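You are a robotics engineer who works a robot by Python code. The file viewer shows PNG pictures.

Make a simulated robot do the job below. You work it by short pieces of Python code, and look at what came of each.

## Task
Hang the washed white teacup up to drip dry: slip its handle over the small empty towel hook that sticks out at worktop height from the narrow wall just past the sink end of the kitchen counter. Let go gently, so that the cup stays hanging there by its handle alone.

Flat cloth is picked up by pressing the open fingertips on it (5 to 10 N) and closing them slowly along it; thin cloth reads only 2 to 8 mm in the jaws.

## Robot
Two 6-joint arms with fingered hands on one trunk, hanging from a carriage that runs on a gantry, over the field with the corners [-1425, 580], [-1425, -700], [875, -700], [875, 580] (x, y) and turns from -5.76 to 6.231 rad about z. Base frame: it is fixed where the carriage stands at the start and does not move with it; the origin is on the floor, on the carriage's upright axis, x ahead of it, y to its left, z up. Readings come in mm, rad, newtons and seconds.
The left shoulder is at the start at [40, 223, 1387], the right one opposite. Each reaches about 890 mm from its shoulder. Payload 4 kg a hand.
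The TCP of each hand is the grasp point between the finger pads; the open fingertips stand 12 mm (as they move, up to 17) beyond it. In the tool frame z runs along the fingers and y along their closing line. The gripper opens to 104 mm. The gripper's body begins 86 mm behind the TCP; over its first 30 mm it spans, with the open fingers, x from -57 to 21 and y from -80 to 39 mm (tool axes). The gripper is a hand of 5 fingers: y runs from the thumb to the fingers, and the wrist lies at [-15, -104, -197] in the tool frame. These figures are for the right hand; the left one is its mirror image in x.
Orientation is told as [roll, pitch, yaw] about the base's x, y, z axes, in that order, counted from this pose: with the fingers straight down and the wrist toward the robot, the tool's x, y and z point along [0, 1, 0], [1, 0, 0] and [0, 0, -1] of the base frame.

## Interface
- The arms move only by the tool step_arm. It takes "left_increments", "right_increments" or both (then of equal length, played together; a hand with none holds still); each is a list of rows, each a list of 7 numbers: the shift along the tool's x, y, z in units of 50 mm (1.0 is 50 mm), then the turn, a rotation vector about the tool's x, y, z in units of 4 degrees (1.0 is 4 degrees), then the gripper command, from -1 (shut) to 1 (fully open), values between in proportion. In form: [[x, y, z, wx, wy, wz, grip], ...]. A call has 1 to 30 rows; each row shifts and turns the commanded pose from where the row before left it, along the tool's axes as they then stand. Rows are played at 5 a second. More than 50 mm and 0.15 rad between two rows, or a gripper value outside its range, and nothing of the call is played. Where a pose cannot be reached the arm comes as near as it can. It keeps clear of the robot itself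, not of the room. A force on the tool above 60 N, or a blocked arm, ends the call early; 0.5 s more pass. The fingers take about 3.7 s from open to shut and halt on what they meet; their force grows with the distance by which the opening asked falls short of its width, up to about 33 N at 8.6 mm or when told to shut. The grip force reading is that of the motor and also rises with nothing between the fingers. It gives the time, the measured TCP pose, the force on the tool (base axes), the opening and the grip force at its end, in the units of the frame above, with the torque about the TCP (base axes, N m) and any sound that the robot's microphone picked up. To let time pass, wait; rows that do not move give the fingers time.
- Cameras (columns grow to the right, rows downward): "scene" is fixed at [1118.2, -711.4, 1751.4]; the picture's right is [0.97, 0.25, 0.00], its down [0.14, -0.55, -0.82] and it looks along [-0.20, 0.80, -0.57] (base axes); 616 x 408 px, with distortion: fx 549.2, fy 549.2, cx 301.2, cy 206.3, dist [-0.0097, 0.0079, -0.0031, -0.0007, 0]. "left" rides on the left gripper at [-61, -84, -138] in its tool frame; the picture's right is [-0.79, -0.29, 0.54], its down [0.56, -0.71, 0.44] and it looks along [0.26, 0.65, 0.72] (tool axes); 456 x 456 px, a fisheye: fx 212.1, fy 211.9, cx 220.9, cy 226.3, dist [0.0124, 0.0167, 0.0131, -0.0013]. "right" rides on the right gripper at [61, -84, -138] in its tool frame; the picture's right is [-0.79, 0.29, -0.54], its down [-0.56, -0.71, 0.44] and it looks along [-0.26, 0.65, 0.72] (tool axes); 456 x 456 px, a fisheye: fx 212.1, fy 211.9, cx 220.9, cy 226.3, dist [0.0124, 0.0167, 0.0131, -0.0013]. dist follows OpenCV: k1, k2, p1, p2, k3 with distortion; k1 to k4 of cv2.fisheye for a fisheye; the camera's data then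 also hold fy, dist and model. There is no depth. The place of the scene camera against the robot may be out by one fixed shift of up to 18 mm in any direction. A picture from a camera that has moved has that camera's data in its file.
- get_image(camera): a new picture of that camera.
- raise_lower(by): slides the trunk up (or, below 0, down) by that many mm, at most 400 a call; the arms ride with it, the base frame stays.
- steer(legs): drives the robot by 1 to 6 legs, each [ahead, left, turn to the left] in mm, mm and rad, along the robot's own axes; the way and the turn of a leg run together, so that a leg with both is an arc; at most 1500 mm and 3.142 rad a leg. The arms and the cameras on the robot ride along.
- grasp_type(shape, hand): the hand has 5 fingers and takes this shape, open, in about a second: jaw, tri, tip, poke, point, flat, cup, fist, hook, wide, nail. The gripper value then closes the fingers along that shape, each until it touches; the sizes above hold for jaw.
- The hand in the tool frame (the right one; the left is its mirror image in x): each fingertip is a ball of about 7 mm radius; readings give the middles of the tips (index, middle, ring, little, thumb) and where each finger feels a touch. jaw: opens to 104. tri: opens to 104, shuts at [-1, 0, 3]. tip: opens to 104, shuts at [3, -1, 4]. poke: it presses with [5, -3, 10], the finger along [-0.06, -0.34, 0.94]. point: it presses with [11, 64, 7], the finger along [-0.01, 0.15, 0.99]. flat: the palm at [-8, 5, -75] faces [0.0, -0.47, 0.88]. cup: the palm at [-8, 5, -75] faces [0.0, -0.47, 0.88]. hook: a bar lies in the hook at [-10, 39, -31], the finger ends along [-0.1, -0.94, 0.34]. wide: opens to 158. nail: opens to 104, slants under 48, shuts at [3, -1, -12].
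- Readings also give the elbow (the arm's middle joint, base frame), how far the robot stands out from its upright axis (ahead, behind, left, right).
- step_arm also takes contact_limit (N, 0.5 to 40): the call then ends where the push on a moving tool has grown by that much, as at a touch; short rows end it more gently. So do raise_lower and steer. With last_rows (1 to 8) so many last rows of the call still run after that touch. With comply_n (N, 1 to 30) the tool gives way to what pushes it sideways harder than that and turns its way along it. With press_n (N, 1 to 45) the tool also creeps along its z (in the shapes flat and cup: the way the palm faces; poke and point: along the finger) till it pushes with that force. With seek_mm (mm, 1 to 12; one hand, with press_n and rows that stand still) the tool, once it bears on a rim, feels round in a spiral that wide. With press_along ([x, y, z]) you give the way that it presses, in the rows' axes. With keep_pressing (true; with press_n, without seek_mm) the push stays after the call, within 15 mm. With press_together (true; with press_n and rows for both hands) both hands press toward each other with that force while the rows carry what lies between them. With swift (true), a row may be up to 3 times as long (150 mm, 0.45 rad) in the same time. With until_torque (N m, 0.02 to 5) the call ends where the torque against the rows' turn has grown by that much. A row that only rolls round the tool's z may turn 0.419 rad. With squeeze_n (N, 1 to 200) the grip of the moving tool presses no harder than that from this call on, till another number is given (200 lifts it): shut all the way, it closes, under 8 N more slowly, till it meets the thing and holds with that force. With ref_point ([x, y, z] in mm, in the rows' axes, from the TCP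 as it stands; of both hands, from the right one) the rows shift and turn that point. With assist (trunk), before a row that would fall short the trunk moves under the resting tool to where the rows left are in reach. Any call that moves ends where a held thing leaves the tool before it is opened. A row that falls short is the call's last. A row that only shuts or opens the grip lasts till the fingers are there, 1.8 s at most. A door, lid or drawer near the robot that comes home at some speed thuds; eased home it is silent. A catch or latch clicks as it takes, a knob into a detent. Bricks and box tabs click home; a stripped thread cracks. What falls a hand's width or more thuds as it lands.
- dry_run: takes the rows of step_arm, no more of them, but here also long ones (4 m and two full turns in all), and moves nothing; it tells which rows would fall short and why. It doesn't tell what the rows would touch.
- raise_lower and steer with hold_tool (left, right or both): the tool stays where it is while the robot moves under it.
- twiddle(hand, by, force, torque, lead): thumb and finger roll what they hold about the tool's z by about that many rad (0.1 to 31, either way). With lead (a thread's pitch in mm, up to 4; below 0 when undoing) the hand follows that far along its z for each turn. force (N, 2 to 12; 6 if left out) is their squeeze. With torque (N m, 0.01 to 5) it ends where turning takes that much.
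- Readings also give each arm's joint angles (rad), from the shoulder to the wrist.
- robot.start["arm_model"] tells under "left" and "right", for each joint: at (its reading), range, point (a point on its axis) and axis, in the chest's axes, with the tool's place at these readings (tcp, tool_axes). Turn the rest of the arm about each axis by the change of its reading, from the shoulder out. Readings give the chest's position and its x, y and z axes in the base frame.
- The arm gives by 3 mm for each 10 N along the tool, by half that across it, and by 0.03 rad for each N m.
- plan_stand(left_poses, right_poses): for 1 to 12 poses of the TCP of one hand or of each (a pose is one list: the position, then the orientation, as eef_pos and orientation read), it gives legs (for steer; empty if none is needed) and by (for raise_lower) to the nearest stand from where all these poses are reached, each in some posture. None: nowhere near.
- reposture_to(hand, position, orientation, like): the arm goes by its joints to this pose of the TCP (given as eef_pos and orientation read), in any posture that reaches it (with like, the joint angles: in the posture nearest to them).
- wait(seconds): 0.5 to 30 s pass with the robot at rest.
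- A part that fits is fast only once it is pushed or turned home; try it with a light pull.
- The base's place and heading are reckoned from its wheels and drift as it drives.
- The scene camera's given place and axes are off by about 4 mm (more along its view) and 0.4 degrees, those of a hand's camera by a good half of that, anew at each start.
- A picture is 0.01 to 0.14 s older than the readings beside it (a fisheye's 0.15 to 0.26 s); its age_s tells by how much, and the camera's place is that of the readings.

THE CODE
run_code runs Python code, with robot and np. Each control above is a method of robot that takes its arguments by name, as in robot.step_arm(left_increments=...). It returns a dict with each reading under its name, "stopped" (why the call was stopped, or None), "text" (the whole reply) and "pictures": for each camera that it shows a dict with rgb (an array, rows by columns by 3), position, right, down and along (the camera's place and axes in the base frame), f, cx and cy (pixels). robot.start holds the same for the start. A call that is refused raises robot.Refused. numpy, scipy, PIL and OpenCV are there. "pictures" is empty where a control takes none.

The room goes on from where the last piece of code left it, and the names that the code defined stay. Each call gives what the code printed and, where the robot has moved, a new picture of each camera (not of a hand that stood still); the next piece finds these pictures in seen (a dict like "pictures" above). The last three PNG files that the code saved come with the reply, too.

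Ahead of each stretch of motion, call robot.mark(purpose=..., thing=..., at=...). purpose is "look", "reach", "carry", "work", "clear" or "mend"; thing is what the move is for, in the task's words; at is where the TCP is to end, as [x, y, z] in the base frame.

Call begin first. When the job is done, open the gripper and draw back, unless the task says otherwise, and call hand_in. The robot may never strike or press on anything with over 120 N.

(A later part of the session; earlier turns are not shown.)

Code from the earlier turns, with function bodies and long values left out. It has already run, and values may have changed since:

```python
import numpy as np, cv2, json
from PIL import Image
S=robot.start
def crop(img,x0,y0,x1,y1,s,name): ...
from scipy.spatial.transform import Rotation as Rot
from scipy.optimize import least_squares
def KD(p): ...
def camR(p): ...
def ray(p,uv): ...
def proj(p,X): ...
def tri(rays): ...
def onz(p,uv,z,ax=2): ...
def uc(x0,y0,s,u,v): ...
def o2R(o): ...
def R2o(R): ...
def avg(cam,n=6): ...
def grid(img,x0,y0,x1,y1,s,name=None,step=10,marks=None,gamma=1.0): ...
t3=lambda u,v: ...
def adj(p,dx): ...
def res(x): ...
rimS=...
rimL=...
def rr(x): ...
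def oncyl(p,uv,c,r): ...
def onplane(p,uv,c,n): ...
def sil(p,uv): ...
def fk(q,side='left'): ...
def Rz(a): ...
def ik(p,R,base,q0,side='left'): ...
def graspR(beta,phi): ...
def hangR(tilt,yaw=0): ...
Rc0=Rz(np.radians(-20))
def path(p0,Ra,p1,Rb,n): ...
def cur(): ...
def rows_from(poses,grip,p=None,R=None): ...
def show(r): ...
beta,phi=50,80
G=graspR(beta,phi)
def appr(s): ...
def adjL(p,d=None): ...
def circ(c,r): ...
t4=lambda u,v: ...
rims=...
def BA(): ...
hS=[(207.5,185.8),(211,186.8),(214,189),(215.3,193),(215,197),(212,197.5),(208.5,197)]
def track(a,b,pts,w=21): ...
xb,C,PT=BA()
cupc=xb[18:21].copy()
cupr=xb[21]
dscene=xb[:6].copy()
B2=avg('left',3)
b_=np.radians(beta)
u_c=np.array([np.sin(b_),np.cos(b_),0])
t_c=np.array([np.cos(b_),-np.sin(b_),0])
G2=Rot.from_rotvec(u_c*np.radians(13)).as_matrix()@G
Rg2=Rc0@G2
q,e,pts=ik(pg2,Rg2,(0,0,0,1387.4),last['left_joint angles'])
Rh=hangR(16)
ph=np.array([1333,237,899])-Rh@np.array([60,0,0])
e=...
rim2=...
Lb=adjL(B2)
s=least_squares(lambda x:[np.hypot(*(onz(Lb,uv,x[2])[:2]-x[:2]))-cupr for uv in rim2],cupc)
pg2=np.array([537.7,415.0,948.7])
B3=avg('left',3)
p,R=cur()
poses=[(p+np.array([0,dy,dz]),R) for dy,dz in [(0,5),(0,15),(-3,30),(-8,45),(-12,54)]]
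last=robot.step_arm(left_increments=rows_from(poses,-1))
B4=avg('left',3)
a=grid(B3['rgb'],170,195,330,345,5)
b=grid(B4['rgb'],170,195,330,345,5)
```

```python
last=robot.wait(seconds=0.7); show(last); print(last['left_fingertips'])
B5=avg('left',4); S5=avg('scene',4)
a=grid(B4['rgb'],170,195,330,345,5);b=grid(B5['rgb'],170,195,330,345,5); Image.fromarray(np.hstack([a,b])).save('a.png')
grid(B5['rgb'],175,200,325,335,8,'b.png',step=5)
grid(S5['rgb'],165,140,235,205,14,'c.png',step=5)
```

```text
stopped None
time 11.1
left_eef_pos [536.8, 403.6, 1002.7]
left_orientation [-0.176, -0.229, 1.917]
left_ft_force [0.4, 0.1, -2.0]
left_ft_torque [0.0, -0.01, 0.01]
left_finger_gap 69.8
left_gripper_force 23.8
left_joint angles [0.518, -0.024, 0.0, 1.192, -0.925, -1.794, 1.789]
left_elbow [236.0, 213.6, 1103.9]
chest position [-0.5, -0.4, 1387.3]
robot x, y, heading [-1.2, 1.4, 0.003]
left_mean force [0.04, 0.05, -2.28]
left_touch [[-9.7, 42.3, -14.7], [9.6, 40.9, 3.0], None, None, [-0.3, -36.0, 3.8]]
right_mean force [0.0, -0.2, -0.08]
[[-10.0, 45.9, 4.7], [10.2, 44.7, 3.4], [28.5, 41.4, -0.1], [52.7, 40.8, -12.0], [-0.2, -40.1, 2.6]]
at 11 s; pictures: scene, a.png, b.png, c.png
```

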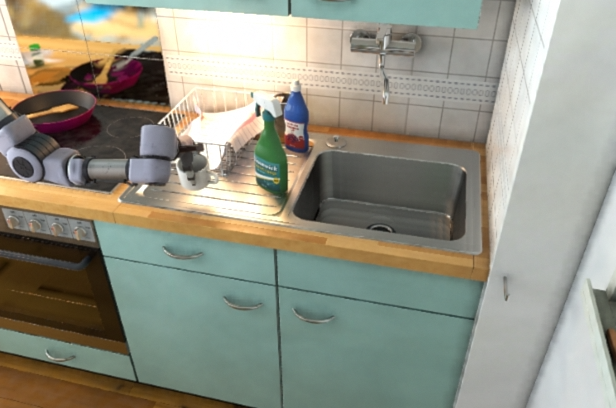

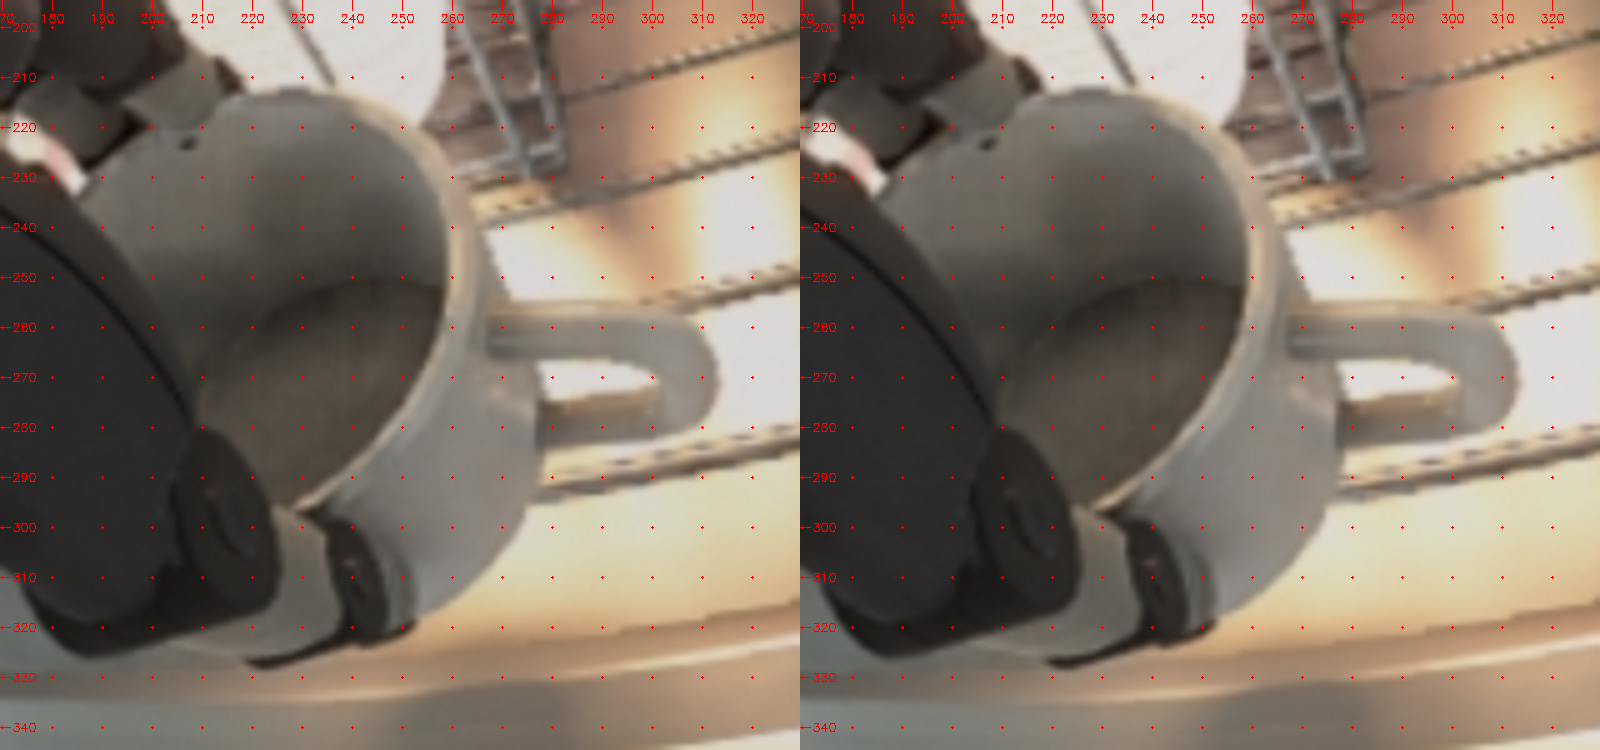

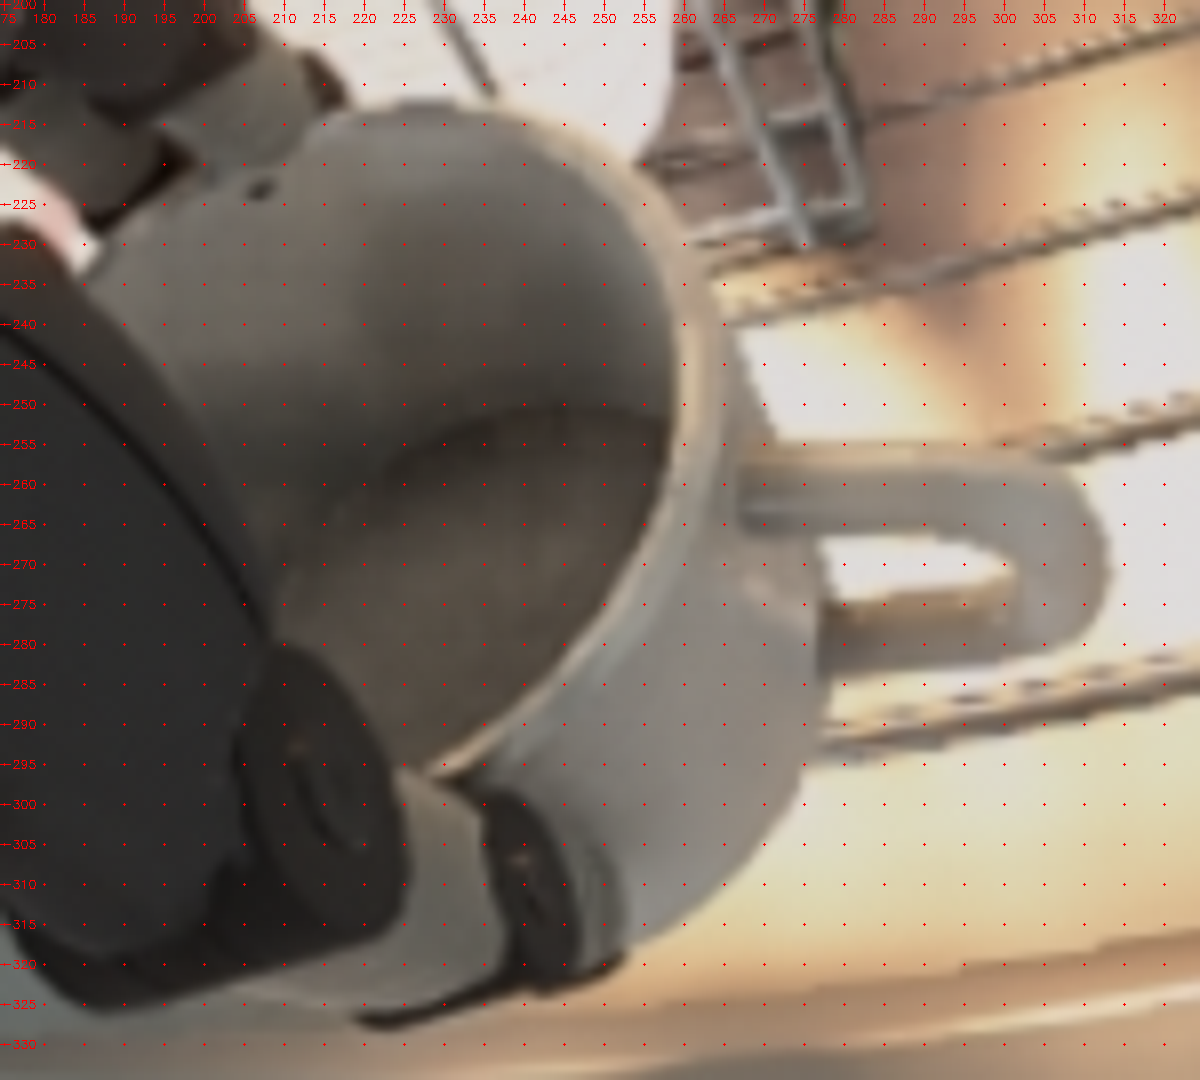

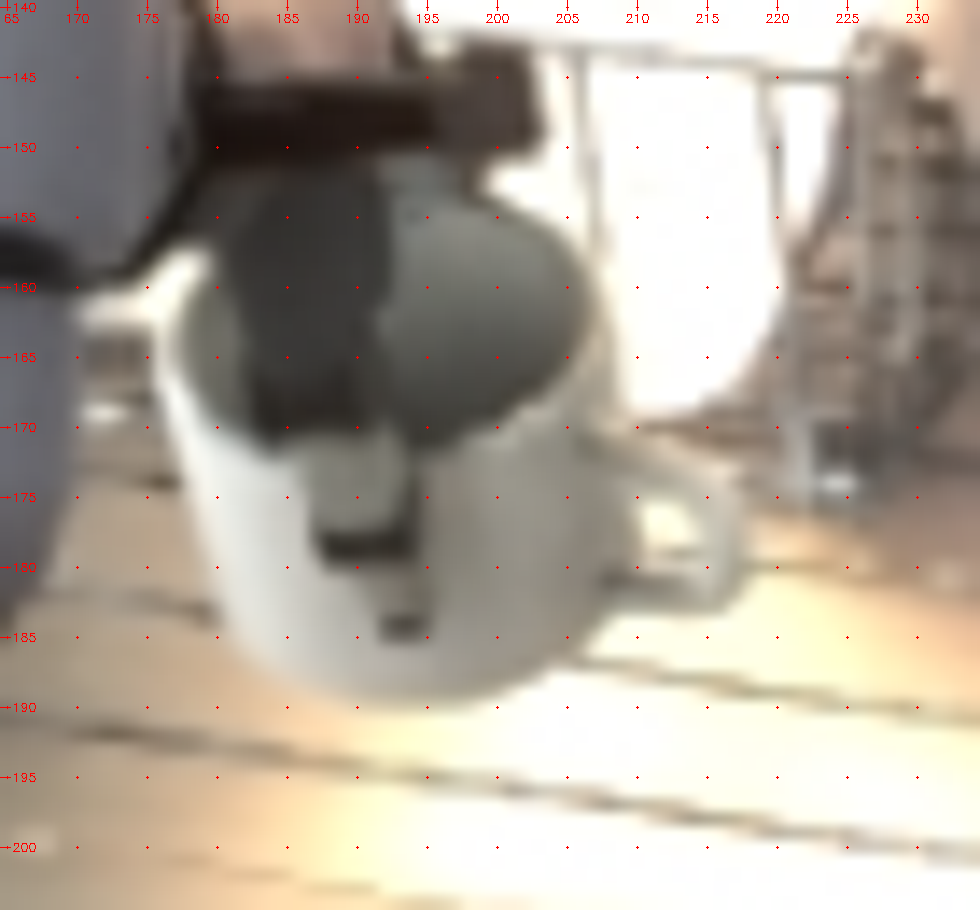

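```python
from scipy.interpolate import CubicSpline, PchipInterpolator
ang=np.radians([90,60,30,0,-30,-60,-90])
# shape: 7 handle radii about (43,-29); tube radius; width ratio; body radii; bottom depth; rim radius
shape0=np.array([17,20.5,25,24.3,23,19,19, 3.8,1.25, 41.5,40,37,29,-67, 40.1])
def hcurve(sh,n=140):
    a=np.linspace(ang[0],ang[-1],n); r=CubicSpline(ang[::-1],sh[:7][::-1],bc_type='natural')(a)
    return np.c_[43+r*np.cos(a),0*a,-29+r*np.sin(a)]
def prof(sh):
    a=np.linspace(sh[13],-1,100); return a,PchipInterpolator([sh[13],sh[13]+10,-43,-25,-1],[sh[12],sh[11],sh[10],sh[9],sh[14]+1.8])(a)
rimc=np.c_[np.cos(np.linspace(0,2*np.pi,720)),np.sin(np.linspace(0,2*np.pi,720)),np.zeros(720)]
def cupres(sh,c,Rc,obs):
    r=[]; H=hcurve(sh); aa,rr_=prof(sh)
    for kind,o,D,w in obs:
        o=Rc.T@(o-c); D=D@Rc
        if kind in('rim','rimin','rimout'):
            X=o+D*(-o[2]/D[:,2:3]); rad=np.hypot(X[:,0],X[:,1]); e=X/rad[:,None]
            k=np.abs(D[:,2])/np.hypot(D[:,2],(D*e).sum(1))
            r+=list(((rad-sh[14])*k-{'rim':0,'rimin':-1.7,'rimout':1.7}[kind])/w)
        elif kind in('hsil','hmid'):
            sc=np.array([1,1/sh[8],1]); d=D*sc; d/=np.linalg.norm(d,axis=1)[:,None]
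            dist=np.linalg.norm(np.cross((H-o*sc)[None],d[:,None]),axis=2).min(1)
            r+=list((dist-(sh[7] if kind=='hsil' else 0))/w)
        elif kind=='body':
            X=o[None,None,:2]+D[:,None,:2]*((aa[None]-o[2])/D[:,2:3])[...,None]
            r+=list((np.linalg.norm(X,axis=2)-rr_).min(1)/w)
    return r
def mk(cam,dct,w): return [(k,np.array(cam['position']),np.array([ray(cam,uv)[1] for uv in L]),w*(1.6 if k=='body' else 1)) for k,L in dct.items()]
def cuppts(sh,c,Rc):
    H=hcurve(sh,40); aa,rr_=prof(sh)
    return c+(rimc[::8]*sh[14])@Rc.T, c+H@Rc.T, c+np.vstack([rimc[::12]*rr_[i]+[0,0,aa[i]] for i in (0,14,36)])@Rc.T
SC=lambda p:adj(p,dscene)
pk5={'hsil':[(272,254.7),(285,254.6),(297,255.2),(305,257),(310,260.5),(312.7,266),(313.2,271),(311.5,277),(307,280.7),(298,282.7),(288,283.5),(280,284),(272,266.3),(280,266),(290,266.3),(297,267.7),(301,270.3),(296,272.5),(288,273.7),(280,274.7)],
'rimin':[(258.5,240),(258.8,248),(258,257),(255,266),(250,275),(243,283.7),(236,290),(229,294.7)],
'rimout':[(186,231.5),(192,225.5),(220,212.7),(227,212),(234,212.3),(243,214),(252,219),(258,225.5),(262.5,234)],
'body':[(266.5,241),(269,248),(271.5,254),(277,268),(278.5,274),(278,287),(275.5,296),(271,304),(264,311.5),(255,317)]}
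obs5=mk(adjL(B5),pk5,.4)+mk(SC(S5),{'rimin':[(177.5,164),(180,169),(195,171.7),(200,170),(204,166.7),(206.3,161.5)],'hmid':[(207,170),(211,171.7),(215,174.5),(216.5,178),(215,181.3),(211,182)],'body':[(176,168),(178,176),(180.5,184),(186,188.7),(194,190),(202,188),(207.5,184)]},1.8)
obs0=mk(C['scene'],{'rim':rimS,'hmid':hS[1:-1],'body':[(180.3,185),(181.5,191),(183,196),(185,200)]},1.5)+mk(C['left'],{'rim':rimL,'body':[(188,155.5),(195,163),(202,171),(206,177),(208,183)]},1.)+mk(C['L1'],{'rim':rims['L1'],'hsil':[(274,174.7),(279,170.8),(284.5,169.3),(289.5,172),(292,177),(292.4,182),(290.5,187.5),(286.5,193),(277.5,181.3),(281,178),(284,176.3),(285.7,180),(283.5,185.5),(281,189.5)],'body':[(283.5,200),(286,207),(287.3,215),(285.5,225),(280,233),(271,239.5),(260,242),(248,240.5),(238,234),(230,225)]},.6)
u3=lambda u,v:uc(170,195,5,u,v)
obs3=mk(adjL(B3),{'hsil':[u3(*k) for k in [(500,325),(560,326),(620,345),(668,380),(693,430),(683,472),(650,496),(590,497),(530,497),(480,381),(540,385),(590,402),(624,432),(590,443),(545,443)]],'rimin':[u3(*k) for k in [(414,215),(407,280),(385,340),(345,400),(300,445)]],'rimout':[u3(*k) for k in [(100,180),(260,98),(330,96),(390,128),(425,180)]],'body':[u3(*k) for k in [(460,240),(495,315),(520,510),(495,555),(450,600)]]},.5)
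def pose6(x,c,Rc): return c+x[:3],Rot.from_rotvec(x[3:]).as_matrix()@Rc
p5,R5=cur(); c5=p5+np.array([-2,0,21])
def f(x):
    sh=x[:15]
    return np.r_[cupres(sh,*pose6(x[15:21],cupc,Rc0),obs0),cupres(sh,*pose6(x[21:27],cupc,Rc0),obs3),cupres(sh,*pose6(x[27:33],c5,Rc0),obs5),(sh-shape0)/np.r_[[3]*7,1,.3,2,2,3,4,3,1],x[18:20]/.015,(x[21:27]-x[15:21])/[2,2,1.5,.03,.03,.05]]
x0=np.r_[shape0,np.zeros(12),0,0,0,.12,-.05,.1]
s=least_squares(f,x0,loss='soft_l1',x_scale='jac',diff_step=None,max_nfev=80)
sh=s.x[:15].copy(); print(sh,s.x[15:].reshape(3,6),np.sqrt(np.mean(s.fun**2)),np.abs(s.fun).max())
c5f,Rc5=pose6(s.x[27:33],c5,Rc0); cT=R5.T@(c5f-p5); RcT=R5.T@Rc5; print(cT,RcT); print(hcurve(sh,13)[:,[0,2]].T)
cols=[(0,255,0),(0,0,255),(255,0,255)]
grid(B5['rgb'],175,200,325,335,7,'a.png',marks=[(proj(adjL(B5),P),cl) for P,cl in zip(cuppts(sh,c5f,Rc5),cols)])
grid(S5['rgb'],165,140,235,205,12,'b.png',marks=[(proj(SC(S5),P),cl) for P,cl in zip(cuppts(sh,c5f,Rc5),cols)])
for tch in last['left_touch']+last['left_fingertips']:
    if tch is not None: v=RcT.T@(np.array(tch)-cT); print(v,np.hypot(*v[:2]))
```

```text
[ 17.296  20.484  26.651  27.927  23.566  18.569  18.524   1.67    3.033  41.053  40.671  39.514  28.535 -67.862  39.44 ] [[-0.148 -0.578  0.297  0.016 -0.004  0.027]
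 [-1.486  0.699 -1.775  0.026  0.004  0.042]
 [ 1.06   2.118 -3.936  0.147  0.028  0.163]] 0.8333978937275749 5.94405931291785
[ -2.655   6.125 -15.875] [[-0.857 -0.488 -0.164]
 [-0.504  0.86   0.079]
 [ 0.102  0.151 -0.983]]
[[ 43.     47.787  53.242  59.71   66.08   70.182  70.927  68.329  63.409  57.613  52.284  47.675  43.   ]
 [-11.704 -11.134 -11.26  -12.29  -15.675 -21.717 -29.    -35.787 -40.783 -43.613 -45.081 -46.446 -47.524]]
[-12.084  34.719   2.872] 36.761504088588445
[-26.125  26.766 -17.8  ] 37.401756577010424
[ 21.23  -34.406 -23.08 ] 40.428598206960174
[-11.666  40.883 -15.869] 42.514569462203184
[-28.515  29.801 -17.99 ] 41.24521315173369
[-42.899  17.509 -17.803] 46.334152658523394
[-64.559   3.395 -10.106] 64.64820549857907
[ 23.089 -38.161 -22.242] 44.60244087313132
at 11 s; pictures: a.png, b.png
```

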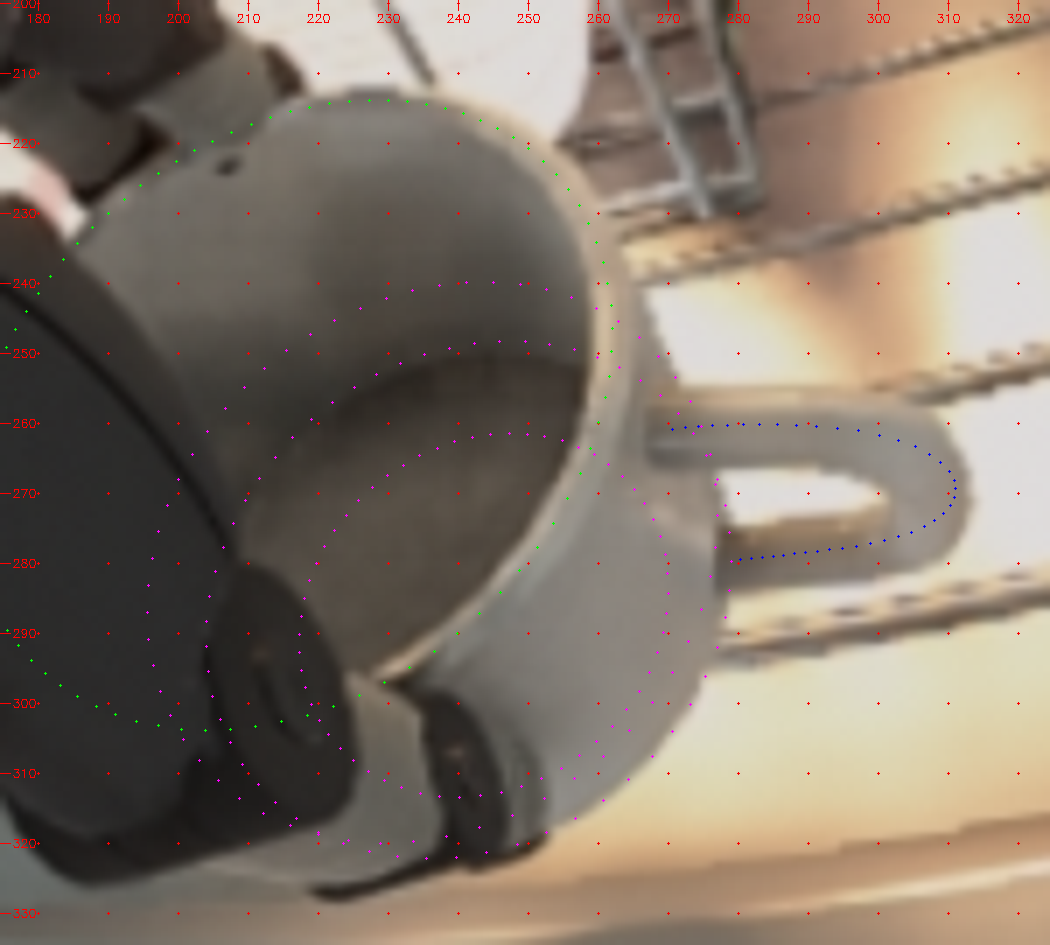

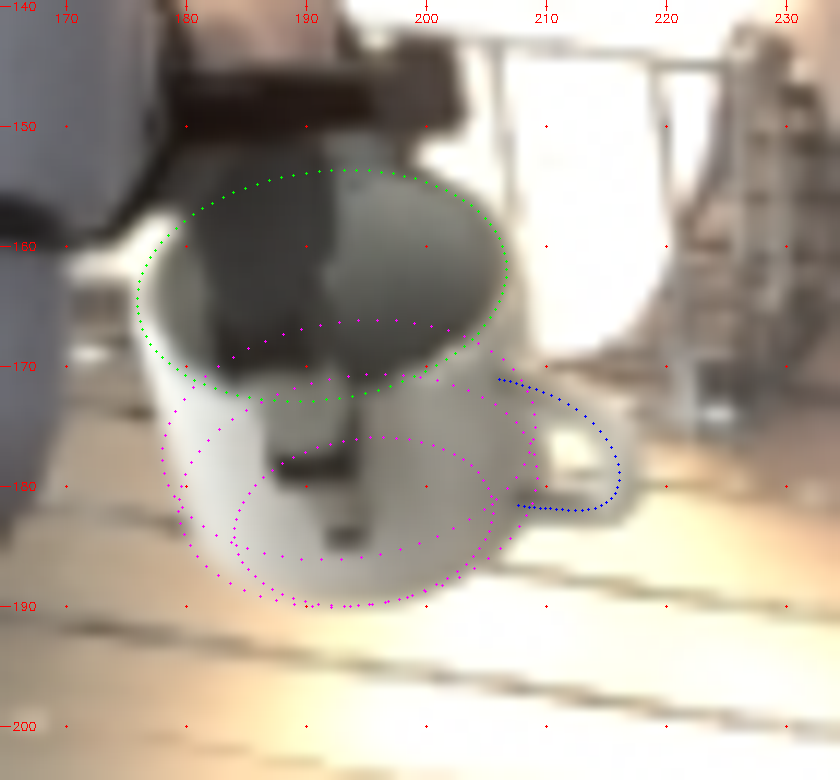

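```python
obs5L=[o for o in obs5 if o[1][2]<1500]; obs5S=[o for o in obs5 if o[1][2]>1500]
for ratio in (1.0,1.5,1.25):
    def f(x):
        sh=x[:15].copy(); sh[8]=ratio; c,Rc=pose6(x[27:33],c5,Rc0)
        return np.r_[cupres(sh,*pose6(x[15:21],cupc,Rc0),obs0),cupres(sh,*pose6(x[21:27],cupc,Rc0),obs3),cupres(sh,c,Rc,obs5L),cupres(sh,c+x[33:36],Rc,obs5S),x[33:36]/2,(x[:15]-shape0)/np.r_[[3]*7,1,.3,2,2,3,4,3,1],x[18:20]/.015,(x[21:27]-x[15:21])/[2,2,1.5,.03,.03,.05]]
    x0=np.r_[shape0,np.zeros(12),1,2,-3,.14,.02,.15,0,0,0]
    s=least_squares(f,x0,loss='soft_l1',x_scale='jac',max_nfev=80)
    sh=s.x[:15].copy(); sh[8]=ratio; print(ratio,s.cost,sh,'\n',s.x[15:33].reshape(3,6),s.x[33:])
    c5f,Rc5=pose6(s.x[27:33],c5,Rc0); cT=R5.T@(c5f-p5); RcT=R5.T@Rc5; print(cT,cT+RcT@[53,0,-28]); print(hcurve(sh,13)[:,[0,2]].T)
grid(B5['rgb'],175,200,325,335,7,'a.png',marks=[(proj(adjL(B5),P),cl) for P,cl in zip(cuppts(sh,c5f,Rc5),cols)])
def tcp_for(Xw,Xc,Rcw):
    R=Rcw@RcT.T; return Xw-R@(cT+RcT@np.array(Xc,float)),R
ph,Rht=tcp_for(np.array([1333,238,898.]),[60,0,-24],hangR(16)); print(ph,R2o(Rht))
print('tips',ph+np.array(S['left_fingertips'])@Rht.T,'cam',ph+Rht@[-61,-84,-138])
for base in [(650,-100,0,1187),(650,-150,0,1137),(650,-100,0,1087),(650,-150,0,1087),(650,-150,0,1037)]:
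    qq=last['left_joint angles'];em=0
    for k,(p,R) in enumerate(path(p5,R5,ph,Rht,6)):
        b=np.array([0,0,0,1387.4])*(1-(k+1)/6)+np.array(base)*(k+1)/6
        qq,e,pts=ik(p,R,b,qq); em=max(em,e)
    print('   ',base,qq,round(e,1),round(em,1),pts[3].round(),pts[5].round())
```

```text
1.0 41.41453316900143 [ 17.253  19.783  25.205  24.892  24.502  18.827  18.916   4.41    1.     41.107  40.742  39.118  29.049 -68.558  39.492] 
 [[-0.19  -0.549  0.285  0.016 -0.002  0.026]
 [-1.566  1.063 -1.89   0.016  0.007  0.048]
 [ 1.118  1.713 -3.635  0.145  0.024  0.17 ]] [1.43  1.227 0.825]
[ -2.64    5.803 -16.267] [-43.807 -22.887  16.524]
[[ 43.     47.675  52.892  59.109  64.828  67.555  67.892  67.242  64.22   58.347  52.414  47.695  43.   ]
 [-11.747 -11.554 -11.867 -12.891 -16.397 -22.42  -29.    -35.495 -41.251 -44.347 -45.305 -46.52  -47.916]]
1.5 42.67569348500902 [ 17.194  20.234  25.73   26.455  24.294  18.75   18.834   3.186   1.5    41.095  40.719  39.263  28.988 -68.438  39.477] 
 [[-0.158 -0.567  0.291  0.016 -0.003  0.027]
 [-1.57   0.999 -1.949  0.022  0.005  0.042]
 [ 1.043  1.939 -3.846  0.147  0.025  0.167]] [1.13  1.171 0.766]
[ -2.601   5.986 -16.01 ] [-43.678 -22.764  16.839]
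[[ 43.     47.75   53.117  59.371  65.283  68.737  69.455  67.986  64.039  58.097  52.375  47.697  43.   ]
 [-11.806 -11.274 -11.476 -12.629 -16.135 -22.104 -29.    -35.695 -41.147 -44.097 -45.238 -46.528 -47.834]]
1.25 43.417383160140915 [ 17.31   20.198  25.521  25.869  24.37   18.73   18.748   3.703   1.25   41.089  40.704  39.192  28.974 -68.499  39.483] 
 [[-0.182 -0.567  0.292  0.016 -0.002  0.026]
 [-1.577  1.065 -1.974  0.02   0.005  0.043]
 [ 1.07   1.865 -3.779  0.146  0.025  0.166]] [1.259 1.213 0.816]
[ -2.617   5.925 -16.092] [-43.691 -22.896  16.7  ]
[[ 43.     47.757  53.099  59.316  65.102  68.273  68.869  67.714  64.105  58.175  52.365  47.675  43.   ]
 [-11.69  -11.248 -11.508 -12.684 -16.24  -22.228 -29.    -35.622 -41.185 -44.175 -45.22  -46.446 -47.748]]
[1310.111  234.045  844.55 ] [-1.371  0.477  1.817]
tips [[1301.259  289.652  827.189]
 [1300.248  281.098  807.471]
 [1295.37   269.672  790.062]
 [1275.89   252.704  774.137]
 [1325.505  184.202  871.174]] cam [1199.053  170.482  960.51 ]
    (650, -100, 0, 1187) [ 0.337 -0.112  0.     1.292 -1.074 -0.926  2.992] 0.0 0.0 [832.  84. 874.] [1139.  107.  914.]
    (650, -150, 0, 1137) [ 0.37  -0.016  0.     1.431 -0.874 -1.008  2.807] 0.0 0.0 [843.  67. 827.] [1139.  107.  914.]
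    (650, -100, 0, 1087) [ 0.421 -0.153  0.     1.518 -0.954 -1.106  2.694] 0.0 0.0 [856.  71. 789.] [1139.  107.  914.]
    (650, -150, 0, 1087) [ 0.421 -0.025  0.     1.532 -0.819 -1.111  2.677] 0.0 0.0 [858.  64. 785.] [1139.  107.  914.]
    (650, -150, 0, 1037) [ 0.491 -0.032  0.     1.607 -0.782 -1.213  2.565] 0.0 0.0 [879.  62. 748.] [1139.  107.  914.]
at 11 s; pictures: a.png
```

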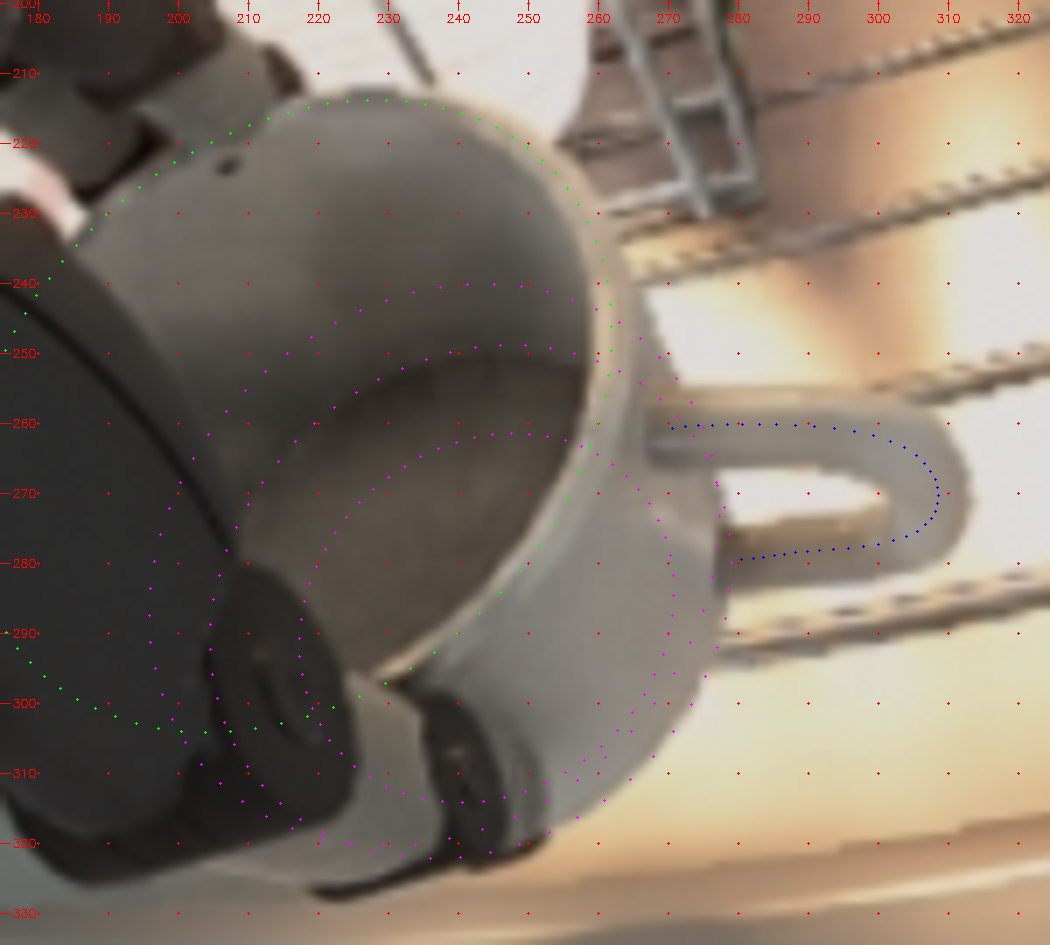

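```python
sh=np.array([17.253,19.783,25.205,24.892,24.502,18.827,18.916,4.41,1.,41.107,40.742,39.118,29.049,-68.558,39.492])
def cupR(tilt,roll,yaw=0): return Rz(np.radians(yaw))@Rot.from_euler('x',-np.radians(roll)).as_matrix()@hangR(tilt)
def ease(n): 
    t=np.arange(1,n+1)/n; return t*t*(3-2*t)
def epath(p0,Ra,p1,Rb,n):
    rv=Rot.from_matrix(Ra.T@Rb).as_rotvec()
    return [(p0+(p1-p0)*s,Ra@Rot.from_rotvec(rv*s).as_matrix()) for s in ease(n)]
BAR=np.array([67.7,0,-24.])
pp,Rp=tcp_for(np.array([1300,155,940.]),BAR,cupR(16,28)); print(pp,R2o(Rp))
shift=np.array([650,-150,-250.])
q=last['left_joint angles']; p,R=cur(); poses=epath(p,R,pp-shift,Rp,16)
for p_,R_ in poses[1::2]:
    q,e,pts=ik(p_,R_,(0,0,0,1387.4),q); P=np.vstack(cuppts(sh,p_+R_@cT,R_@RcT)+(p_+np.array(last['left_fingertips'])@R_.T,))
    print(p_.round(),q,round(e,1),pts[3].round(),pts[5].round(),P.min(0).round(),P.max(0).round())
for (p_,R_) in [(pp,Rp),tcp_for(np.array([1333,220,926.]),BAR,cupR(16,30)),(ph,Rht),(ph-Rht[:,2]*90,Rht)]:
    q,e,pts=ik(p_,R_,(650,-150,0,1387.4-250),q); print(p_.round(),q,round(e,1),pts[3].round(),pts[5].round(),'cam',(p_+R_@[-61,-84,-138]).round())
print(robot.dry_run(left_increments=rows_from(poses,-1))['text'])
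```

```text
[1274.989  122.94   888.128] [-1.175  0.944  1.948]
[ 541.  398. 1009.] [ 0.515 -0.03   0.     1.236 -0.899 -1.801  1.818] 0.0 [ 236.  213. 1103.] [ 537.  249. 1176.] [476. 361. 954.] [ 606.  446. 1030.]
[ 551.  383. 1024.] [ 0.509 -0.046  0.     1.337 -0.835 -1.81   1.902] 0.0 [ 234.  207. 1102.] [ 528.  247. 1200.] [485. 347. 968.] [ 618.  429. 1047.]
[ 565.  362. 1046.] [ 0.497 -0.073  0.     1.465 -0.755 -1.802  2.035] 0.0 [ 230.  198. 1100.] [ 513.  242. 1227.] [500. 325. 986.] [ 632.  408. 1075.]
[ 581.  338. 1070.] [ 0.478 -0.112  0.     1.591 -0.683 -1.756  2.203] 0.0 [ 224.  185. 1098.] [ 494.  234. 1248.] [ 522.  299. 1010.] [ 646.  383. 1106.]
[ 597.  314. 1095.] [ 0.452 -0.164  0.     1.688 -0.641 -1.663  2.381] 0.0 [ 215.  167. 1095.] [ 476.  223. 1260.] [ 548.  273. 1036.] [ 656.  359. 1140.]
[ 611.  293. 1117.] [ 0.426 -0.22   0.     1.744 -0.632 -1.539  2.542] 0.0 [ 206.  148. 1094.] [ 463.  210. 1262.] [ 574.  251. 1060.] [ 669.  338. 1167.]
[ 621.  279. 1132.] [ 0.407 -0.265  0.     1.763 -0.643 -1.429  2.66 ] 0.0 [ 199.  133. 1094.] [ 456.  199. 1260.] [ 592.  237. 1074.] [ 679.  323. 1184.]
[ 625.  273. 1138.] [ 0.4   -0.283  0.     1.766 -0.652 -1.382  2.707] 0.0 [ 196.  127. 1095.] [ 454.  194. 1259.] [ 597.  231. 1079.] [ 682.  317. 1190.]
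[1275.  123.  888.] [ 0.4   -0.283  0.     1.766 -0.652 -1.382  2.707] 0.0 [846. -23. 845.] [1104.   44. 1009.] cam [1164.  121. 1020.]
[1308.  186.  875.] [ 0.464 -0.06   0.     1.662 -0.417 -1.376  2.783] 0.0 [871.  53. 844.] [1137.  111.  999.] cam [1197.  189. 1007.]
[1310.  234.  845.] [ 0.37  -0.016  0.     1.43  -0.875 -1.007  2.808] 0.0 [842.  67. 828.] [1139.  107.  914.] cam [1199.  170.  961.]
[1223.  221.  860.] [ 0.15  -0.078  0.     1.801 -0.864 -1.095  2.665] 0.0 [771.  46. 803.] [1052.   94.  930.] cam [1111.  157.  976.]
left hand would fall short: row 13, 14, 15 (row 13: the arm would meet the robot's body; short by 4.0 mm and 0.035 rad; another posture of the arm reaches the last pose; with assist the robot looks for a place from which the rows are in reach)
left fingertips at the last pose, as now bent (base frame): [[621.0, 307.0, 1106.0], [619.0, 290.0, 1096.0], [614.0, 271.0, 1090.0], [601.0, 251.0, 1080.0], [637.0, 251.0, 1171.0]]
at 11 s; pictures: scene
```

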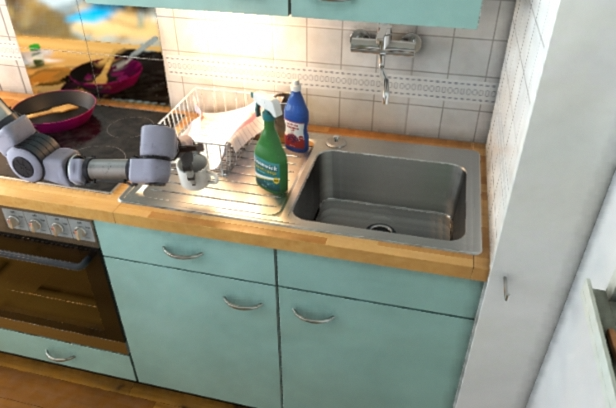

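```python
shift=np.array([650,-220,-260.])
for (p_,R_) in [(pp,Rp),tcp_for(np.array([1333,220,926.]),BAR,cupR(16,30)),(ph,Rht),(ph-Rht[:,2]*90,Rht)]:
    q,e,pts=ik(p_,R_,(650,-220,0,1387.4-260),q); print(p_.round(),q,round(e,1),pts[3].round(),pts[5].round())
p,R=cur(); rows=rows_from(epath(p,R,pp-shift,Rp,16),-1)
d=robot.dry_run(left_increments=rows)['text']; print(d)
if 'every row is in reach' in d:
    last=robot.step_arm(left_increments=rows); show(last); print(last['left_fingertips'])
    B6=avg('left',3)
    a=grid(B5['rgb'],170,195,330,345,5);b=grid(B6['rgb'],170,195,330,345,5); Image.fromarray(np.hstack([a,b])).save('a.png')
```

```text
[1275.  123.  888.] [ 0.417 -0.059  0.     1.815 -0.435 -1.465  2.717] 0.0 [857. -17. 826.] [1104.   44. 1009.]
[1308.  186.  875.] [ 0.475  0.144  0.     1.668 -0.217 -1.398  2.796] 0.0 [872.  52. 838.] [1137.  111.  999.]
[1310.  234.  845.] [ 0.382  0.15   0.     1.433 -0.692 -1.001  2.775] 0.0 [845.  55. 823.] [1139.  107.  914.]
[1223.  221.  860.] [ 0.152  0.159  0.     1.818 -0.647 -1.148  2.695] 0.0 [771.  57. 796.] [1052.   94.  930.]
every row is in reach
left fingertips at the last pose, as now bent (base frame): [[622.0, 377.0, 1115.0], [619.0, 359.0, 1105.0], [615.0, 341.0, 1099.0], [601.0, 321.0, 1089.0], [638.0, 321.0, 1181.0]]
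stopped None
time 14.8
left_eef_pos [626.3, 342.4, 1148.3]
left_orientation [-1.171, 0.948, 1.946]
left_ft_force [-0.8, -0.4, -2.4]
left_ft_torque [0.03, 0.05, 0.01]
left_finger_gap 67.2
left_gripper_force 24.4
left_joint angles [0.419, -0.056, 0.0, 1.817, -0.426, -1.468, 2.716]
left_elbow [209.7, 203.4, 1086.8]
chest position [-0.5, -0.3, 1387.3]
robot x, y, heading [-1.2, 1.4, 0.003]
left_touch [[-10.8, 43.5, -15.5], [10.5, 42.1, 3.4], None, None, [-1.0, -34.8, 3.3]]
left joints allow a turn about the tool's z of [2.443, -0.349]
[[-10.0, 45.9, 4.7], [9.6, 45.4, 3.7], [28.5, 41.4, -0.1], [52.7, 40.8, -12.0], [-0.2, -40.0, 3.3]]
at 15 s; pictures: scene, left, a.png
```

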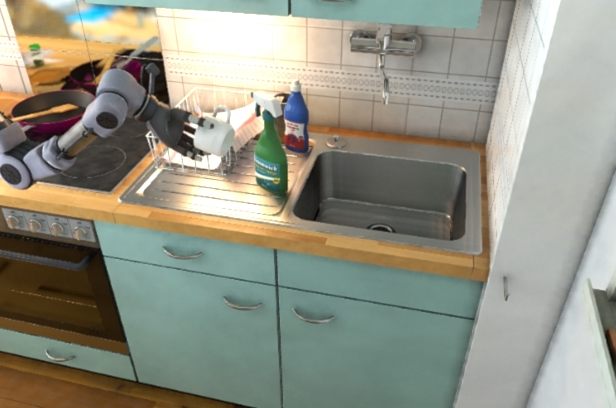

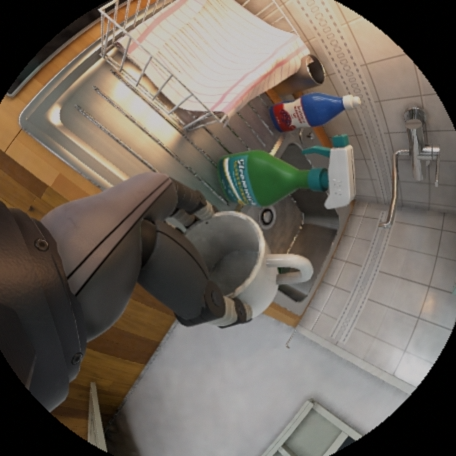

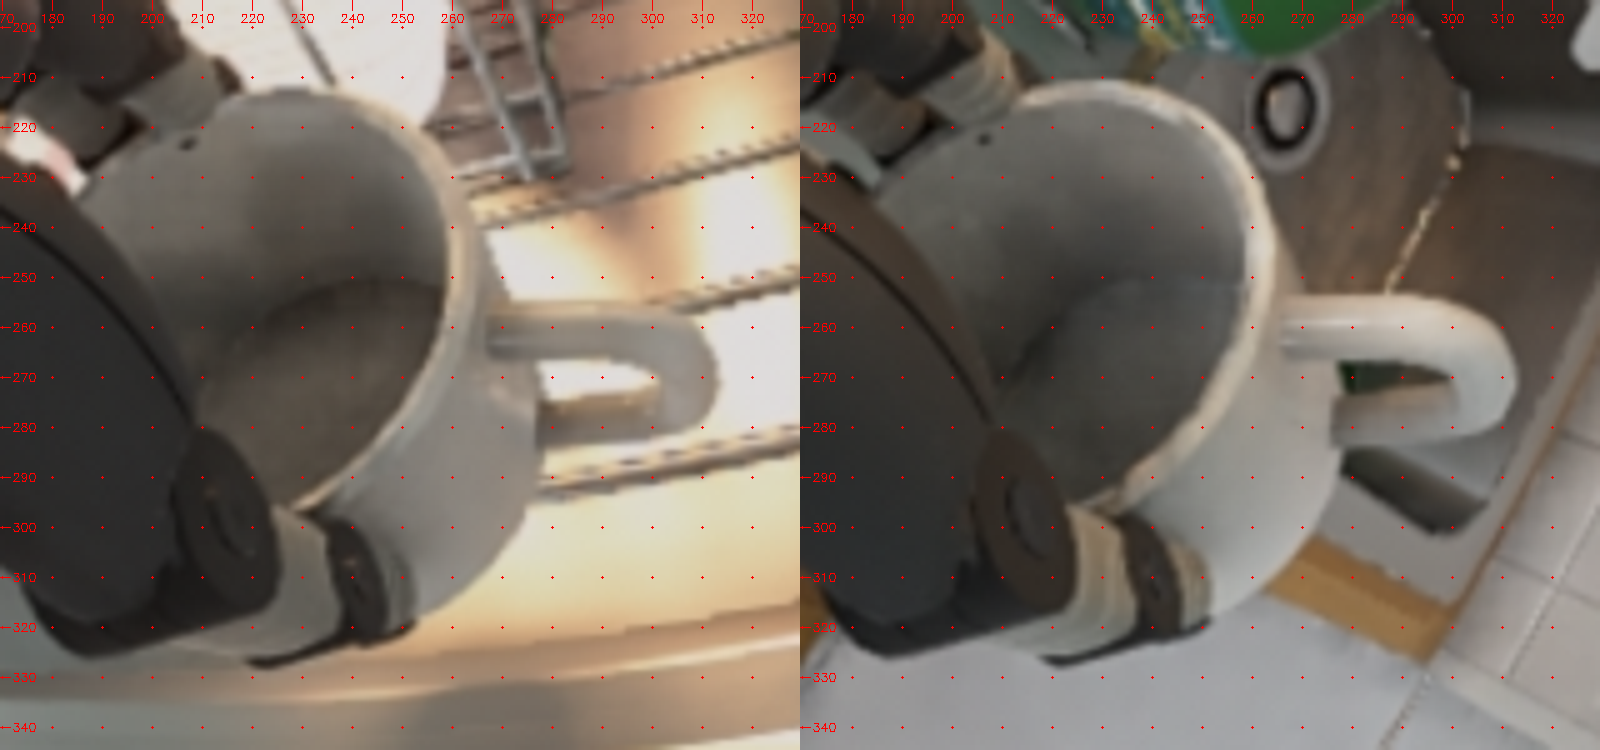

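```python
last=robot.steer(legs=[[650,-220,0]]); show(last); print(last['right_eef_pos'],last['stands out'])
B7=avg('left',4); S7=avg('scene',4); r7=last
HK=np.array([PT['hookroot'],PT['hookbend'],PT['hooktip']]); uv=proj(adjL(B7),HK); print(uv)
p,R=cur()
c=uv.mean(0).astype(int); grid(B7['rgb'],c[0]-40,c[1]-40,c[0]+40,c[1]+40,12,'a.png',step=5,marks=[(uv,(0,255,0))])
```

```text
stopped None
time 19.2
left_eef_pos [1285.4, 132.0, 1148.2]
left_orientation [-1.175, 0.946, 1.956]
left_ft_force [0.7, 0.4, -2.5]
left_ft_torque [0.0, 0.03, 0.0]
left_finger_gap 66.8
left_gripper_force 23.4
left_joint angles [0.419, -0.056, 0.0, 1.817, -0.426, -1.47, 2.714]
left_elbow [867.0, -10.4, 1085.5]
chest position [663.8, -217.7, 1387.6]
robot x, y, heading [662.7, -216.6, 0.008]
left_touch [[-10.2, 43.1, -15.9], [10.6, 42.7, 3.2], None, None, [0.1, -34.6, 3.0]]
[1260.8, -633.8, 1266.9] [668.0, 94.0, 390.0, 487.0]
[[214.248 170.177]
 [193.431 198.498]
 [196.949 199.697]]
at 19 s; pictures: scene, right, left, a.png
```

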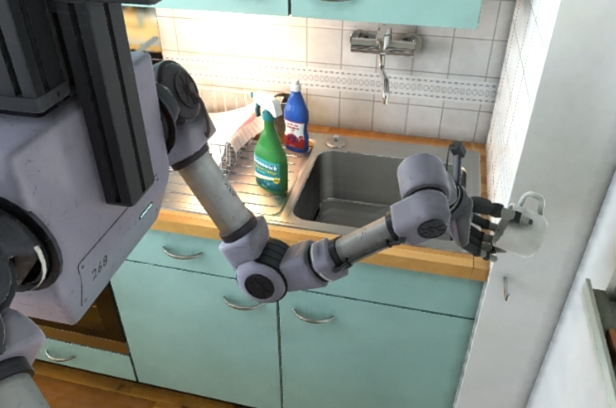

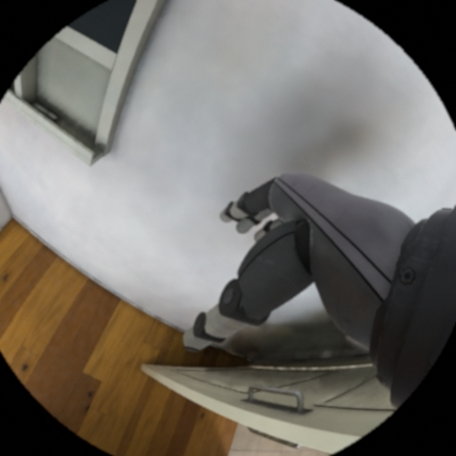

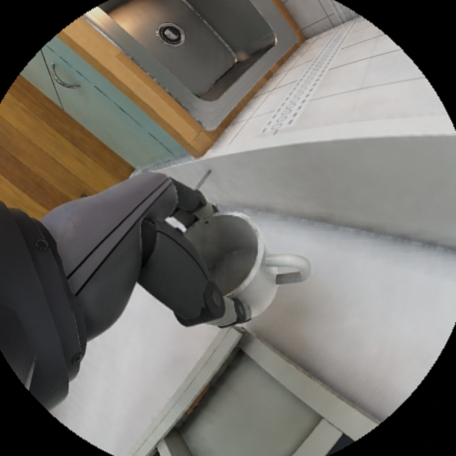

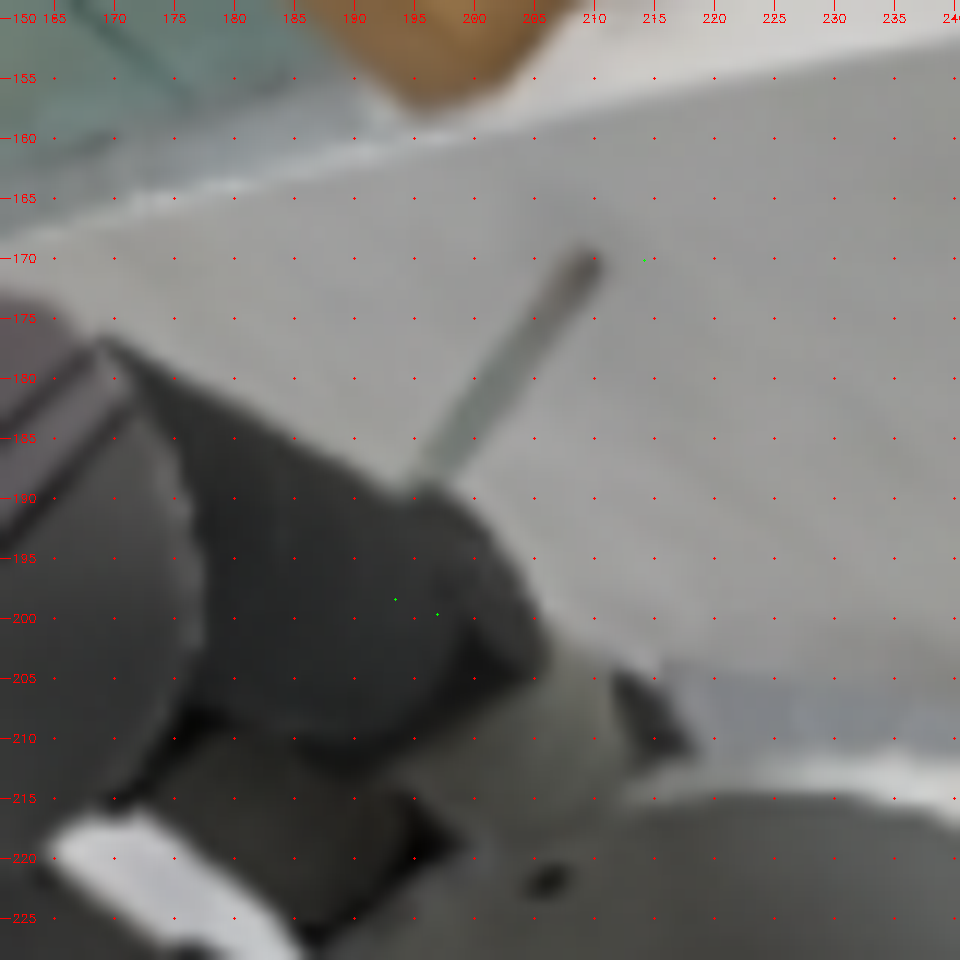

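```python
last=robot.raise_lower(by=-260); show(last)
last=robot.wait(seconds=0.5); show(last)
B8=avg('left',4); S8=avg('scene',4); r8=last
uv=proj(adjL(B8),HK); print(uv)
p,R=cur(); cp=cuppts(sh,p+R@cT,R@RcT)
grid(B8['rgb'],175,170,335,335,7,'a.png',step=5,marks=[(uv,(0,255,0))]+[(proj(adjL(B8),P),cl) for P,cl in zip(cp,cols)])
grid(S8['rgb'],460,265,550,365,10,'b.png',step=5,marks=[(proj(SC(S8),P),cl) for P,cl in zip(cp,cols)])
```

```text
stopped None
time 22.9
left_eef_pos [1286.1, 132.7, 889.6]
left_orientation [-1.175, 0.948, 1.956]
left_ft_force [0.0, 0.4, -1.8]
left_ft_torque [-0.01, 0.02, -0.03]
left_finger_gap 66.3
left_gripper_force 24.6
left_joint angles [0.421, -0.056, 0.0, 1.817, -0.426, -1.47, 2.714]
left_elbow [871.5, -9.5, 827.5]
chest position [664.2, -217.3, 1126.3]
robot x, y, heading [662.8, -216.6, 0.008]
left_touch [[-10.2, 42.3, -15.5], [10.4, 42.1, 3.0], None, None, [-0.1, -34.5, 2.1]]
stopped None
time 23.5
left_eef_pos [1286.0, 132.7, 889.1]
left_orientation [-1.175, 0.946, 1.956]
left_ft_force [-0.4, 0.6, -2.4]
left_ft_torque [-0.03, 0.04, 0.01]
left_finger_gap 66.7
left_gripper_force 24.0
left_joint angles [0.421, -0.056, 0.0, 1.817, -0.426, -1.47, 2.714]
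left_elbow [871.5, -9.5, 827.5]
chest position [664.1, -217.3, 1126.3]
robot x, y, heading [662.8, -216.6, 0.008]
left_mean force [-0.02, -0.3, -2.33]
left_touch [[-9.7, 42.7, -15.6], [10.9, 42.6, 3.4], None, None, [-0.5, -35.1, 3.2]]
right_mean force [-0.05, 0.09, 0.19]
[[329.273 163.1  ]
 [304.472 215.254]
 [318.198 219.147]]
at 23 s; pictures: scene, right, left, a.png, b.png
```

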